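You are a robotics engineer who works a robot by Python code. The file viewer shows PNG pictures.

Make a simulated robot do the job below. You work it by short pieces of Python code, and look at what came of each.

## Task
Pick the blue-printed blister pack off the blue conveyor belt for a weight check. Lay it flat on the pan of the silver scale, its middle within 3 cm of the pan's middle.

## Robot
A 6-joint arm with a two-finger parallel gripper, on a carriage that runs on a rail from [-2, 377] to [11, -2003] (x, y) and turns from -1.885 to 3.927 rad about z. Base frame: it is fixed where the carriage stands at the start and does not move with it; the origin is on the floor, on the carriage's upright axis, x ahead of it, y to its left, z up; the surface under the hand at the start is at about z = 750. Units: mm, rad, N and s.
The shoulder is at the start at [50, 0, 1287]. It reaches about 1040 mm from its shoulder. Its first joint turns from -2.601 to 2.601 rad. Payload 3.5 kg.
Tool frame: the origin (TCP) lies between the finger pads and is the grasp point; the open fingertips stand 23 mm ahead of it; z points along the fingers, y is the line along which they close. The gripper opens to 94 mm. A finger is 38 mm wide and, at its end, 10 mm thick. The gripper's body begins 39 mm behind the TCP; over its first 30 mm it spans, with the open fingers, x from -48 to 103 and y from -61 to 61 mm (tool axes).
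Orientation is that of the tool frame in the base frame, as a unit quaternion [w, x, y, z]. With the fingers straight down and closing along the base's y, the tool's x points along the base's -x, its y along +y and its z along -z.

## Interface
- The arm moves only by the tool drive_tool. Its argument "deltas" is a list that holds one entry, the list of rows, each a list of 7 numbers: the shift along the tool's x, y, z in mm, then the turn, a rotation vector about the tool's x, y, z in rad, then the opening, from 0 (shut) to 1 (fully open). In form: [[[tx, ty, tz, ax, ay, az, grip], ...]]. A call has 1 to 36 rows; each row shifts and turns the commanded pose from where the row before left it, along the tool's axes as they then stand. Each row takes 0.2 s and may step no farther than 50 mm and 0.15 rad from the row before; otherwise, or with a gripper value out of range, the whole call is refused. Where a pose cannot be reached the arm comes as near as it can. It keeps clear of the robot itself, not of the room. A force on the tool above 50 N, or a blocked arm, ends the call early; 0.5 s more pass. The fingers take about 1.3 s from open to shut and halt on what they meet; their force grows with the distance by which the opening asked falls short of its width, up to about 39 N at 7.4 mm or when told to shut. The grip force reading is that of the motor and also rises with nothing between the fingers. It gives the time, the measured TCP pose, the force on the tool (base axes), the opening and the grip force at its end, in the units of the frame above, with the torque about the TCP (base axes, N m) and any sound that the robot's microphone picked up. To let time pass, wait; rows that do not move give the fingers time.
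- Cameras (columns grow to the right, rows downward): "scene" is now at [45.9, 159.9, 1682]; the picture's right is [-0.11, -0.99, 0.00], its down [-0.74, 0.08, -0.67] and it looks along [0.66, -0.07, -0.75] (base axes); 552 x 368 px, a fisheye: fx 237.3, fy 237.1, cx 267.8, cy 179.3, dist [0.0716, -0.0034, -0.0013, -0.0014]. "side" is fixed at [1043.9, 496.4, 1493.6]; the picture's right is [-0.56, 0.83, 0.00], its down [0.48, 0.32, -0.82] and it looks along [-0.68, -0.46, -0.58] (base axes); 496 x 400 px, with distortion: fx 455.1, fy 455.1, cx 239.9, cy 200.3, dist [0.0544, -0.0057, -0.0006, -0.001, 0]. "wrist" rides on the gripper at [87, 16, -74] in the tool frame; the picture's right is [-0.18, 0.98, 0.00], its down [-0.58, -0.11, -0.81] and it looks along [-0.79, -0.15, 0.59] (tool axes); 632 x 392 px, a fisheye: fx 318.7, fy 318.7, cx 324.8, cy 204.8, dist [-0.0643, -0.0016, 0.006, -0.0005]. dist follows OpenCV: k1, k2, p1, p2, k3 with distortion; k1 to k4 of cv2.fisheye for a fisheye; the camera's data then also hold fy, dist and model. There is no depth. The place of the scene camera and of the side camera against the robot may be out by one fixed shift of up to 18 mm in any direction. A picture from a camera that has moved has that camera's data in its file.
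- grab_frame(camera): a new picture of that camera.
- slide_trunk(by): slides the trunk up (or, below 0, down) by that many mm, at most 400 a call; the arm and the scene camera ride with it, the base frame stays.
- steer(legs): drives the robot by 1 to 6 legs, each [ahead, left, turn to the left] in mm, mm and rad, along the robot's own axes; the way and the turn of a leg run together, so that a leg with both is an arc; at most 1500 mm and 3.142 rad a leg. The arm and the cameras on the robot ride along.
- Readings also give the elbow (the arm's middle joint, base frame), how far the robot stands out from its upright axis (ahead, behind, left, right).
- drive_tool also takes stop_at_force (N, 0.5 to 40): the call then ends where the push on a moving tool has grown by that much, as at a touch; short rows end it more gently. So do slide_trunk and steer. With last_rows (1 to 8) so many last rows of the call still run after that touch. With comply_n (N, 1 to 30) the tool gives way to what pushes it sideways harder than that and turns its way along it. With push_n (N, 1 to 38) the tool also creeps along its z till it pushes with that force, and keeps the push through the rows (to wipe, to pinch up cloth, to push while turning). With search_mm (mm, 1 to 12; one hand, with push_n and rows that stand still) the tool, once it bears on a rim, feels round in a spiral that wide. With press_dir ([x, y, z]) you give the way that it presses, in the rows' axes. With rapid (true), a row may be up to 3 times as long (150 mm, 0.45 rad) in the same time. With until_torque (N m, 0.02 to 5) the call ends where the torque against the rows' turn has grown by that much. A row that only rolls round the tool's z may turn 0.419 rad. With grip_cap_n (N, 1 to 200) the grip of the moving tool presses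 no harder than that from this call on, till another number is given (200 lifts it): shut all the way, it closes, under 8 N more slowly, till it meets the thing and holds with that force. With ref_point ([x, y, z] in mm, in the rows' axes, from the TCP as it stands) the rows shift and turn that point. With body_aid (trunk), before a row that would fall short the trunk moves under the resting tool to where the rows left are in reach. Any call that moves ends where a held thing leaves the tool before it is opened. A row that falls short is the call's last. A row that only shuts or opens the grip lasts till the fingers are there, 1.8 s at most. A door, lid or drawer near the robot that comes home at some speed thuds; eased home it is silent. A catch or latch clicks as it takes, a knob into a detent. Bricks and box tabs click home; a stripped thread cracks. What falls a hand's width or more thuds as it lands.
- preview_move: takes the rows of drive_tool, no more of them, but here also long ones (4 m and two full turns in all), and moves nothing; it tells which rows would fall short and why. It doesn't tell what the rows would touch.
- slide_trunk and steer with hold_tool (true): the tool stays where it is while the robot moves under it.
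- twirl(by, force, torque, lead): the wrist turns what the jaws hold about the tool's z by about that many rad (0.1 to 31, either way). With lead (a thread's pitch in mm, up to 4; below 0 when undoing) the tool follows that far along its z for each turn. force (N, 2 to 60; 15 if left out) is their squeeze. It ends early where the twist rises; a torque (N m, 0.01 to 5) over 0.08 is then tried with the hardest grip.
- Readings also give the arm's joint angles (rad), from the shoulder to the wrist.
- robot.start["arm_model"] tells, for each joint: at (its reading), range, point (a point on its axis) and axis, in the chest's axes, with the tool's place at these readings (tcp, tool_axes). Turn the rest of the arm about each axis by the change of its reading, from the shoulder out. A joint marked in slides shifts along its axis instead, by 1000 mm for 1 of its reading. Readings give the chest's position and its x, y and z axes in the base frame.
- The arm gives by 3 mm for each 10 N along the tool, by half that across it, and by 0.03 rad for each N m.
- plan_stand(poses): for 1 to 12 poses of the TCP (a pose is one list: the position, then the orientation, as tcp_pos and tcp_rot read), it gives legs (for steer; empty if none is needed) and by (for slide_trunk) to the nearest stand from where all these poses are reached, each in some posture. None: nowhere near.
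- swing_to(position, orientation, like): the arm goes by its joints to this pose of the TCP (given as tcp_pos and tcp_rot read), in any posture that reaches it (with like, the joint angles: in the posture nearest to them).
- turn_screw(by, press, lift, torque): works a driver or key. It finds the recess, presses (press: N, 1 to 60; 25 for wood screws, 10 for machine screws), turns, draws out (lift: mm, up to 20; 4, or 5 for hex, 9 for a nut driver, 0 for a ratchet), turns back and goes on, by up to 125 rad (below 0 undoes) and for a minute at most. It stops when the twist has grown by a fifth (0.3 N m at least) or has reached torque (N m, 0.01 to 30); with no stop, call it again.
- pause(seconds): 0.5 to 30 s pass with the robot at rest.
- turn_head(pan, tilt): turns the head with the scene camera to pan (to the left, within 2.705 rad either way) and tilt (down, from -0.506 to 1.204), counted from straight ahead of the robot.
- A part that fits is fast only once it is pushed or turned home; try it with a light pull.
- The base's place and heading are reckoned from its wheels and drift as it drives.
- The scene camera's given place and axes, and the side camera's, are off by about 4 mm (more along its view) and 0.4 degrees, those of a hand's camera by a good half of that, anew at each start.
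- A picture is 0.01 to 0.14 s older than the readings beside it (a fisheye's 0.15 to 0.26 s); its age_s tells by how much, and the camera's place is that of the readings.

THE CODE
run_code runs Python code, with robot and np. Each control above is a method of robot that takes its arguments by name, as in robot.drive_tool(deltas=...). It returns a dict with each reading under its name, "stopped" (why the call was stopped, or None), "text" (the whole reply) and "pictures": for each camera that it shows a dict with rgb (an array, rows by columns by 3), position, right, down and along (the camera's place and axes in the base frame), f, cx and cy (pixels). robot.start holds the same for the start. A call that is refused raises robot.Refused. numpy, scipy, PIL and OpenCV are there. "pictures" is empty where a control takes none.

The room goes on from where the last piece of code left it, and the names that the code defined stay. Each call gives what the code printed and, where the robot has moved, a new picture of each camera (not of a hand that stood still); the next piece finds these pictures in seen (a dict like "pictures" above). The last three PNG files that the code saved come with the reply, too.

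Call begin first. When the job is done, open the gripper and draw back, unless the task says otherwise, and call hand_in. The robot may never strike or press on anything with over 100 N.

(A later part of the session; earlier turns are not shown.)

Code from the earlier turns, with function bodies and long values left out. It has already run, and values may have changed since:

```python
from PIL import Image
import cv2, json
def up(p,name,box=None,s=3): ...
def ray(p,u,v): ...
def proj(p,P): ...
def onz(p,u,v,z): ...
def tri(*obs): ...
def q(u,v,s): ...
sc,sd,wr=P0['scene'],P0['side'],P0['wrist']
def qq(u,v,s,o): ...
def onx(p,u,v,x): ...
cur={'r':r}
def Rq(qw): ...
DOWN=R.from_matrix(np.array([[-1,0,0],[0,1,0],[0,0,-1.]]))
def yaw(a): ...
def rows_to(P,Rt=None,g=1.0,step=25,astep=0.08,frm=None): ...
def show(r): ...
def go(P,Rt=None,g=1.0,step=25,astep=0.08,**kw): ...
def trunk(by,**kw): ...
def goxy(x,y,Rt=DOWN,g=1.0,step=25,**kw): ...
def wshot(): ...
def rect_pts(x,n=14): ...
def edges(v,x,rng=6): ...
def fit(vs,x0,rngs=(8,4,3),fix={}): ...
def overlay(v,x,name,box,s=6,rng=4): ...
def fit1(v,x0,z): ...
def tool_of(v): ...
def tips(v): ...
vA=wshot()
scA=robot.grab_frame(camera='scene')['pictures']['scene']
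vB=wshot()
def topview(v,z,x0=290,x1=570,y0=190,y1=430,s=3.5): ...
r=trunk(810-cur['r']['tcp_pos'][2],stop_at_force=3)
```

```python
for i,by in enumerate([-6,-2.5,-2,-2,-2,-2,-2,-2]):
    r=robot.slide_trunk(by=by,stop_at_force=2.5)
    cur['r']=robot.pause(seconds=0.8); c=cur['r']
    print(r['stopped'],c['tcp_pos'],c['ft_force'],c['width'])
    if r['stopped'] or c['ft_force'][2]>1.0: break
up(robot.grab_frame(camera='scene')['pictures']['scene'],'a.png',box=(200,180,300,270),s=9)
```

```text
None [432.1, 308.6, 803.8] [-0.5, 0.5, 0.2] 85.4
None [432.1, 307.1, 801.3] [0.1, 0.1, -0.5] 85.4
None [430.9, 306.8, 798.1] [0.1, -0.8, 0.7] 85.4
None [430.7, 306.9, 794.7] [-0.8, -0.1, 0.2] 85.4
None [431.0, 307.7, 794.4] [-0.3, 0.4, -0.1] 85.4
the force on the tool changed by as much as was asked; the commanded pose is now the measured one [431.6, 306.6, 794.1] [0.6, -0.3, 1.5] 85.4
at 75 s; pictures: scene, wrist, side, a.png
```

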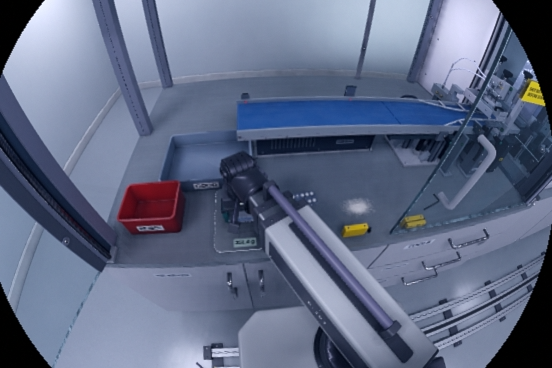

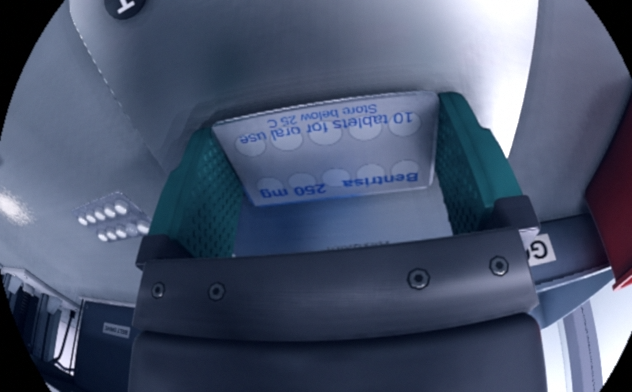

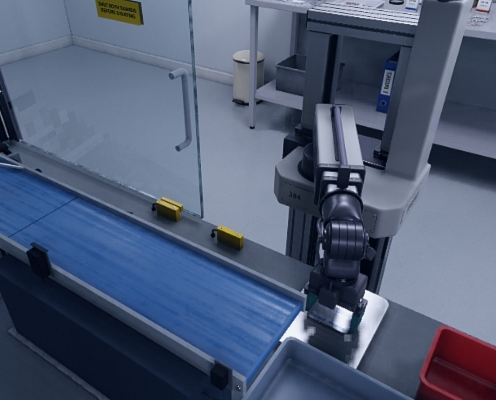

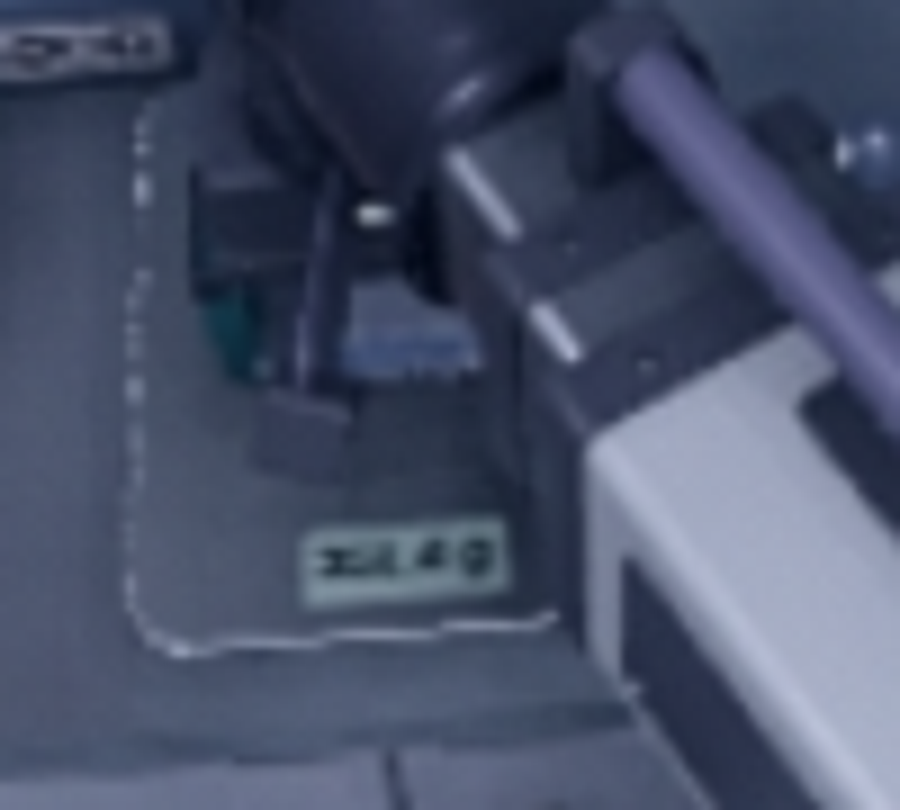

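```python
r=robot.drive_tool(deltas=[[[0,0,0,0,0,0,1.0]]*5]); cur['r']=r; show(r)
v=wshot(); up(v,'a.png',s=2)
if r['width']>92:
    r=trunk(20,stop_at_force=5)
    v=wshot(); up(v,'b.png',s=2)
```

```text
{'stopped': None, 'clock': 76.9, 'tcp_pos': [431.6, 306.6, 794.0], 'tcp_rot': [0.001, 0.0, 1.0, 0.001], 'ft_force': [0.6, 0.2, 0.6], 'moment': [-0.03, -0.03, -0.02], 'width': 94.0, 'finger_force': 0.1, 'joint angles': [-0.475, 0.0, 0.016, 0.016, 0.002, -1.571, 0.476], 'chest position': [0.3, 110.2, 963.6], 'robot x, y, heading': [-0.4, 113.5, 0.001], 'stands out': [482.0, 219.0, 477.0, 2323.0]}
{'stopped': None, 'clock': 79.2, 'tcp_pos': [431.3, 306.2, 814.0], 'tcp_rot': [0.001, 0.0, 1.0, 0.001], 'ft_force': [-0.1, -0.2, 1.1], 'moment': [0.01, 0.0, -0.01], 'width': 94.0, 'finger_force': 0.1, 'joint angles': [-0.475, 0.0, 0.016, 0.016, 0.002, -1.571, 0.476], 'chest position': [0.2, 109.9, 985.1], 'robot x, y, heading': [-0.4, 113.5, 0.001], 'stands out': [482.0, 219.0, 477.0, 2323.0]}
at 80 s; pictures: scene, wrist, side, a.png, b.png
```

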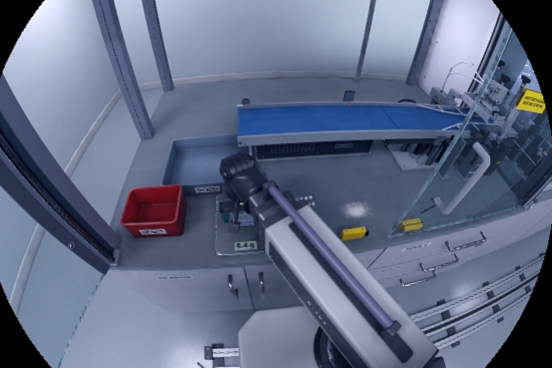

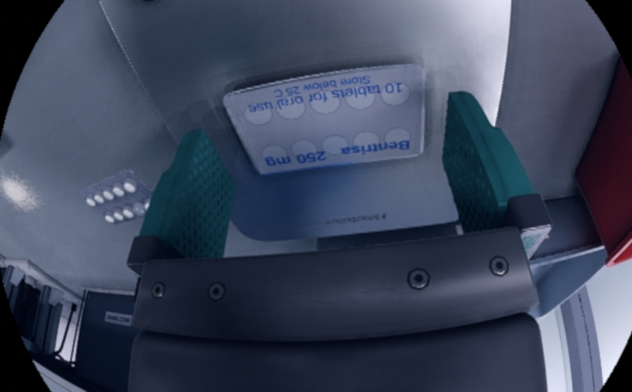

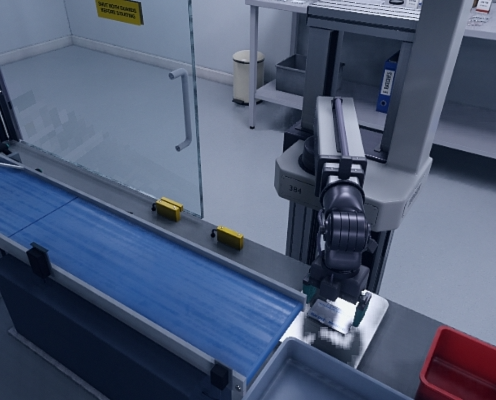

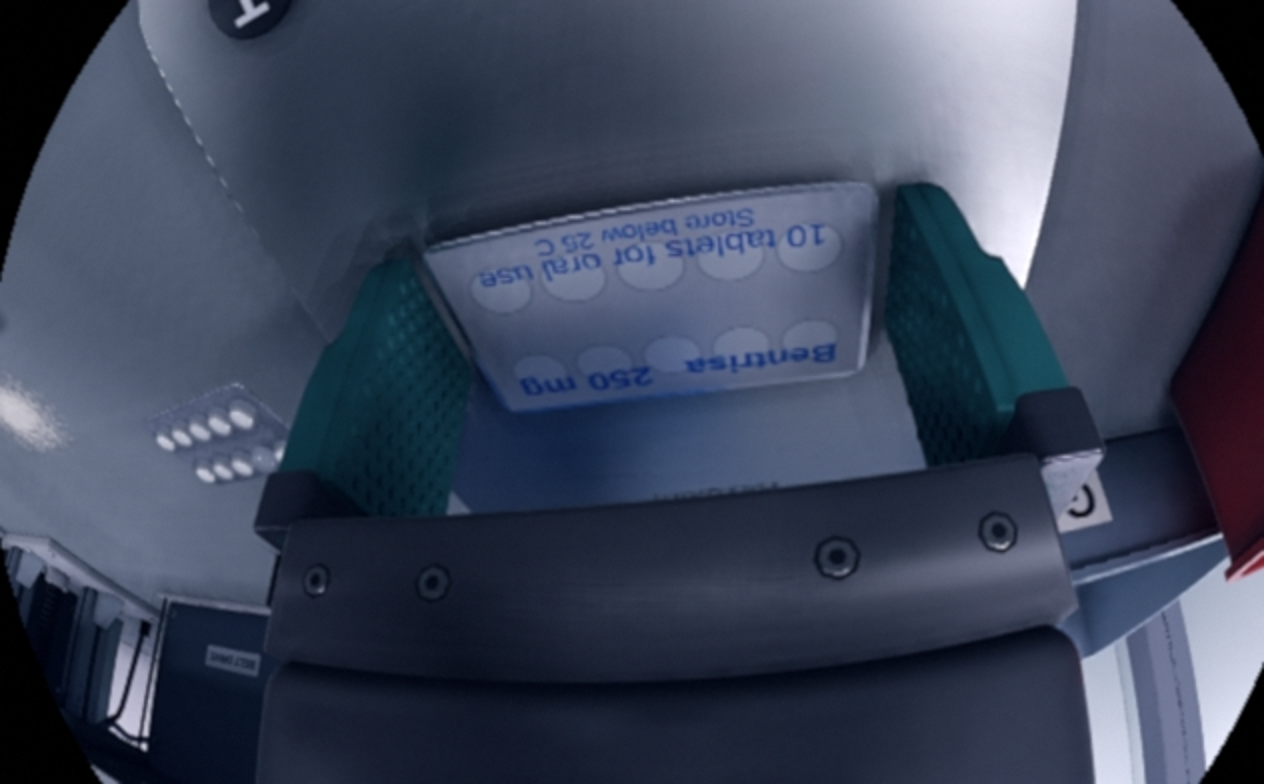

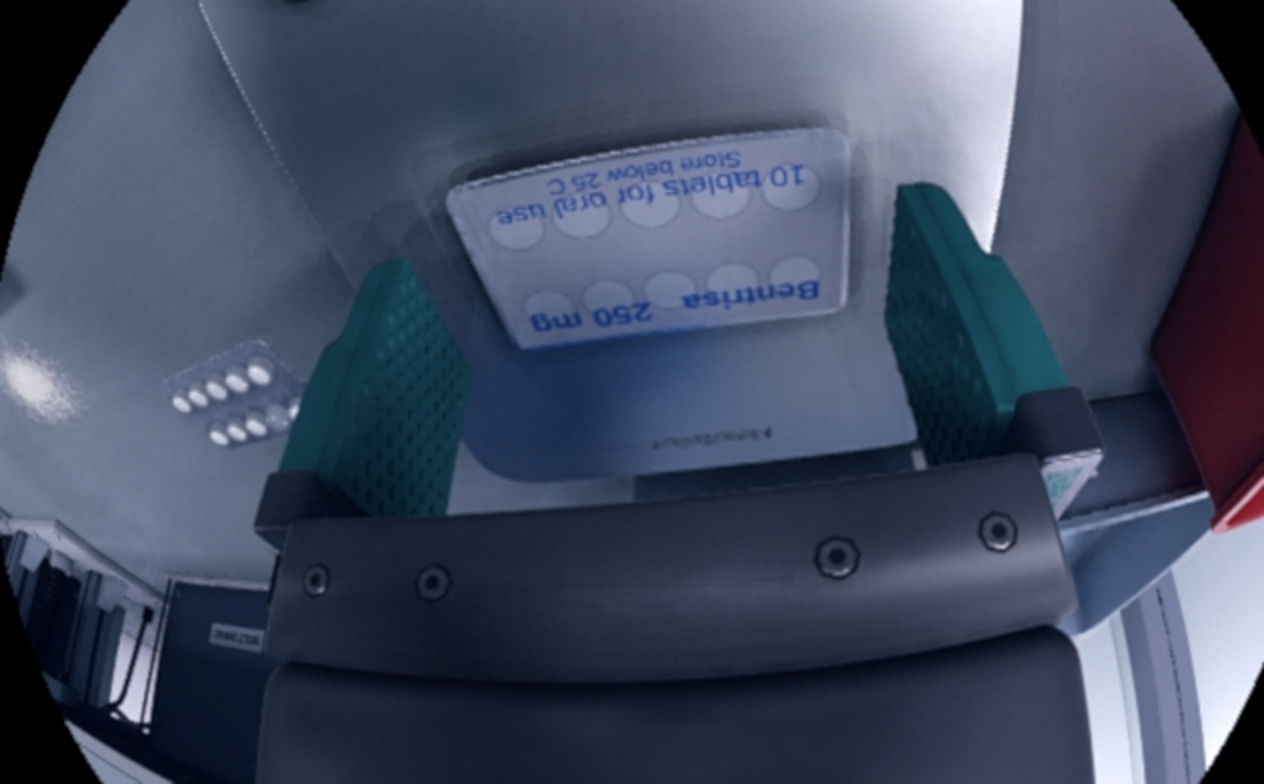

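```python
r=trunk(260)
r=goxy(315,445,DOWN,g=1.0,step=20)
robot.pause(seconds=1.5); vF=wshot()
Image.fromarray(topview(vF,772)).save('a.png')
up(robot.grab_frame(camera='side')['pictures']['side'],'b.png',box=(270,240,420,390),s=6)
```

```text
{'stopped': None, 'clock': 83.0, 'tcp_pos': [432.2, 307.5, 1073.6], 'tcp_rot': [0.001, 0.0, 1.0, 0.001], 'ft_force': [0.5, 0.1, 0.6], 'moment': [-0.01, -0.01, 0.0], 'width': 94.0, 'finger_force': 0.1, 'joint angles': [-0.475, 0.0, 0.016, 0.016, 0.002, -1.571, 0.476], 'chest position': [0.5, 110.3, 1245.6], 'robot x, y, heading': [-0.4, 113.5, 0.001], 'stands out': [482.0, 218.0, 477.0, 2323.0]}
dz 0
{'stopped': None, 'clock': 85.5, 'tcp_pos': [314.9, 445.2, 1074.2], 'tcp_rot': [0.0, 0.0, 1.0, 0.0], 'ft_force': [0.1, 0.1, 0.5], 'moment': [0.02, 0.02, 0.0], 'width': 94.0, 'finger_force': 0.1, 'joint angles': [-0.901, 0.0, 0.014, 0.014, 0.0, -1.571, 0.902], 'chest position': [0.6, 110.2, 1246.0], 'robot x, y, heading': [-0.4, 113.5, 0.001], 'stands out': [367.0, 218.0, 477.0, 2323.0]}
at 88 s; pictures: scene, wrist, side, a.png, b.png
```

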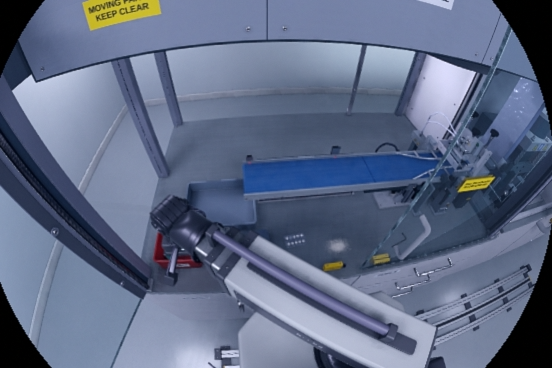

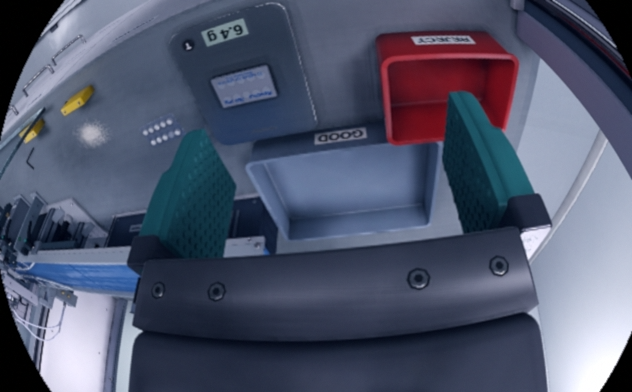

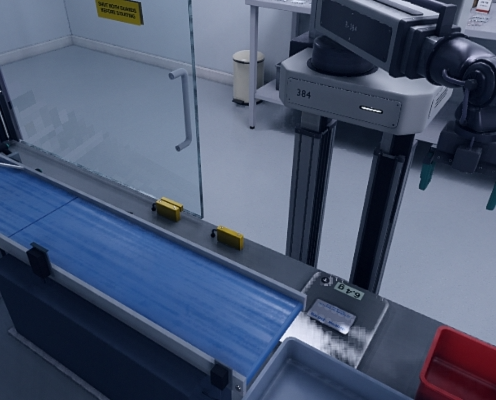

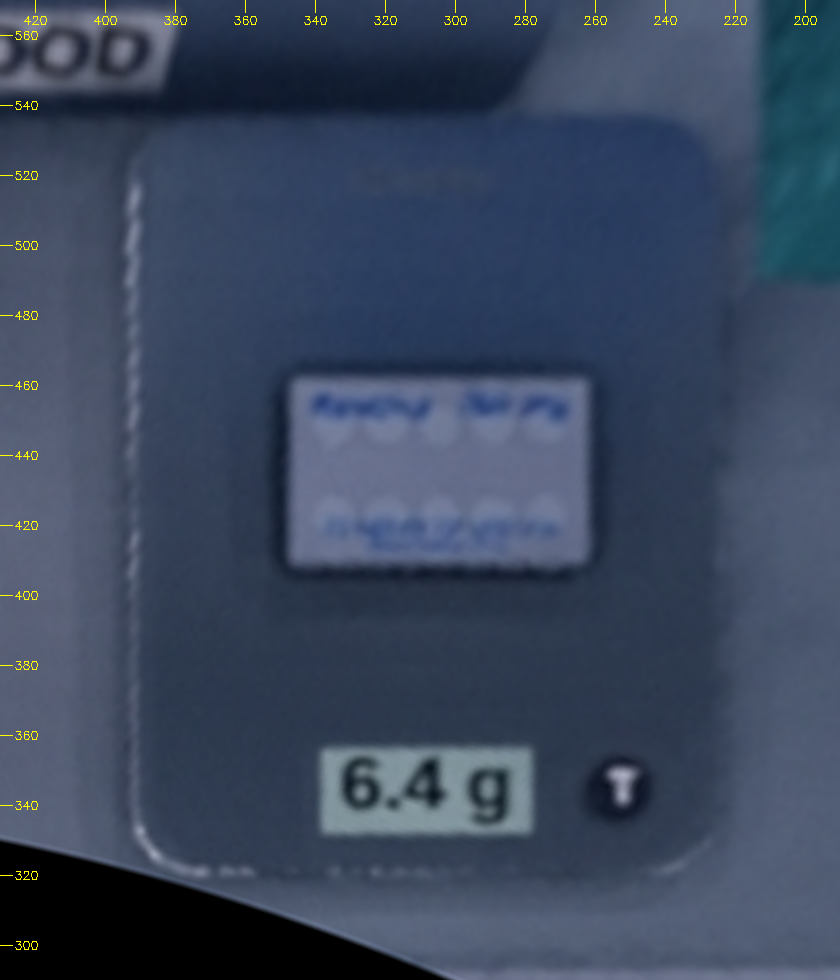

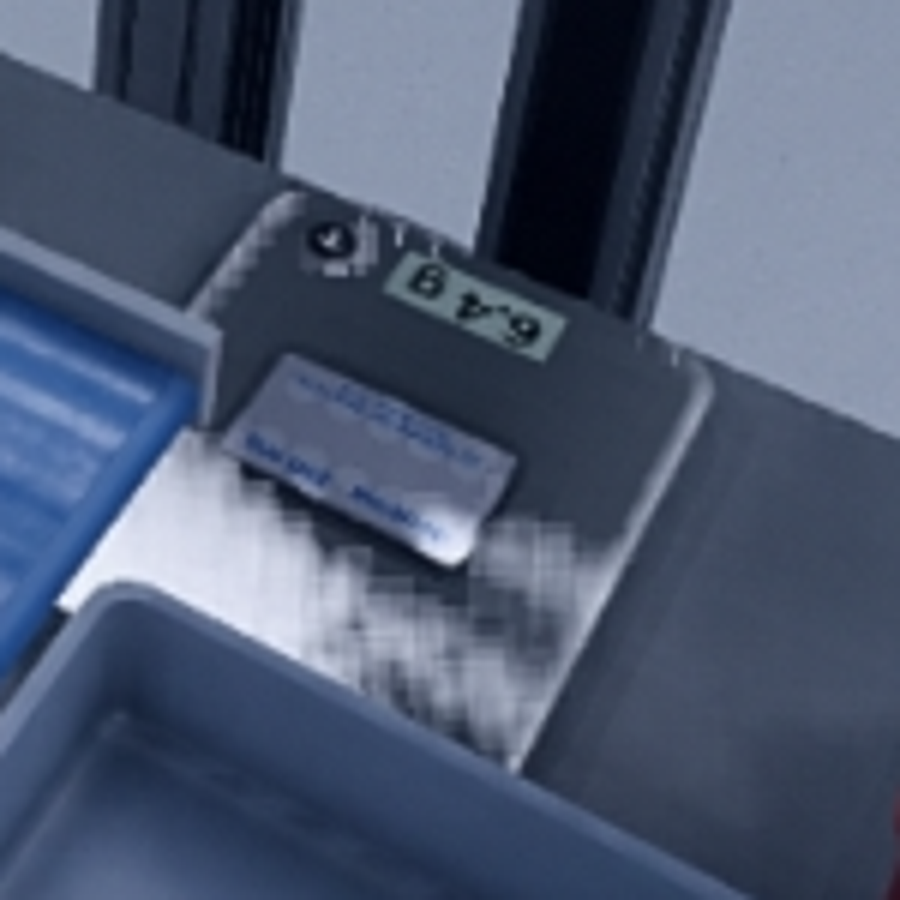

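Request:
hand_in()

```text
Handed in.
```

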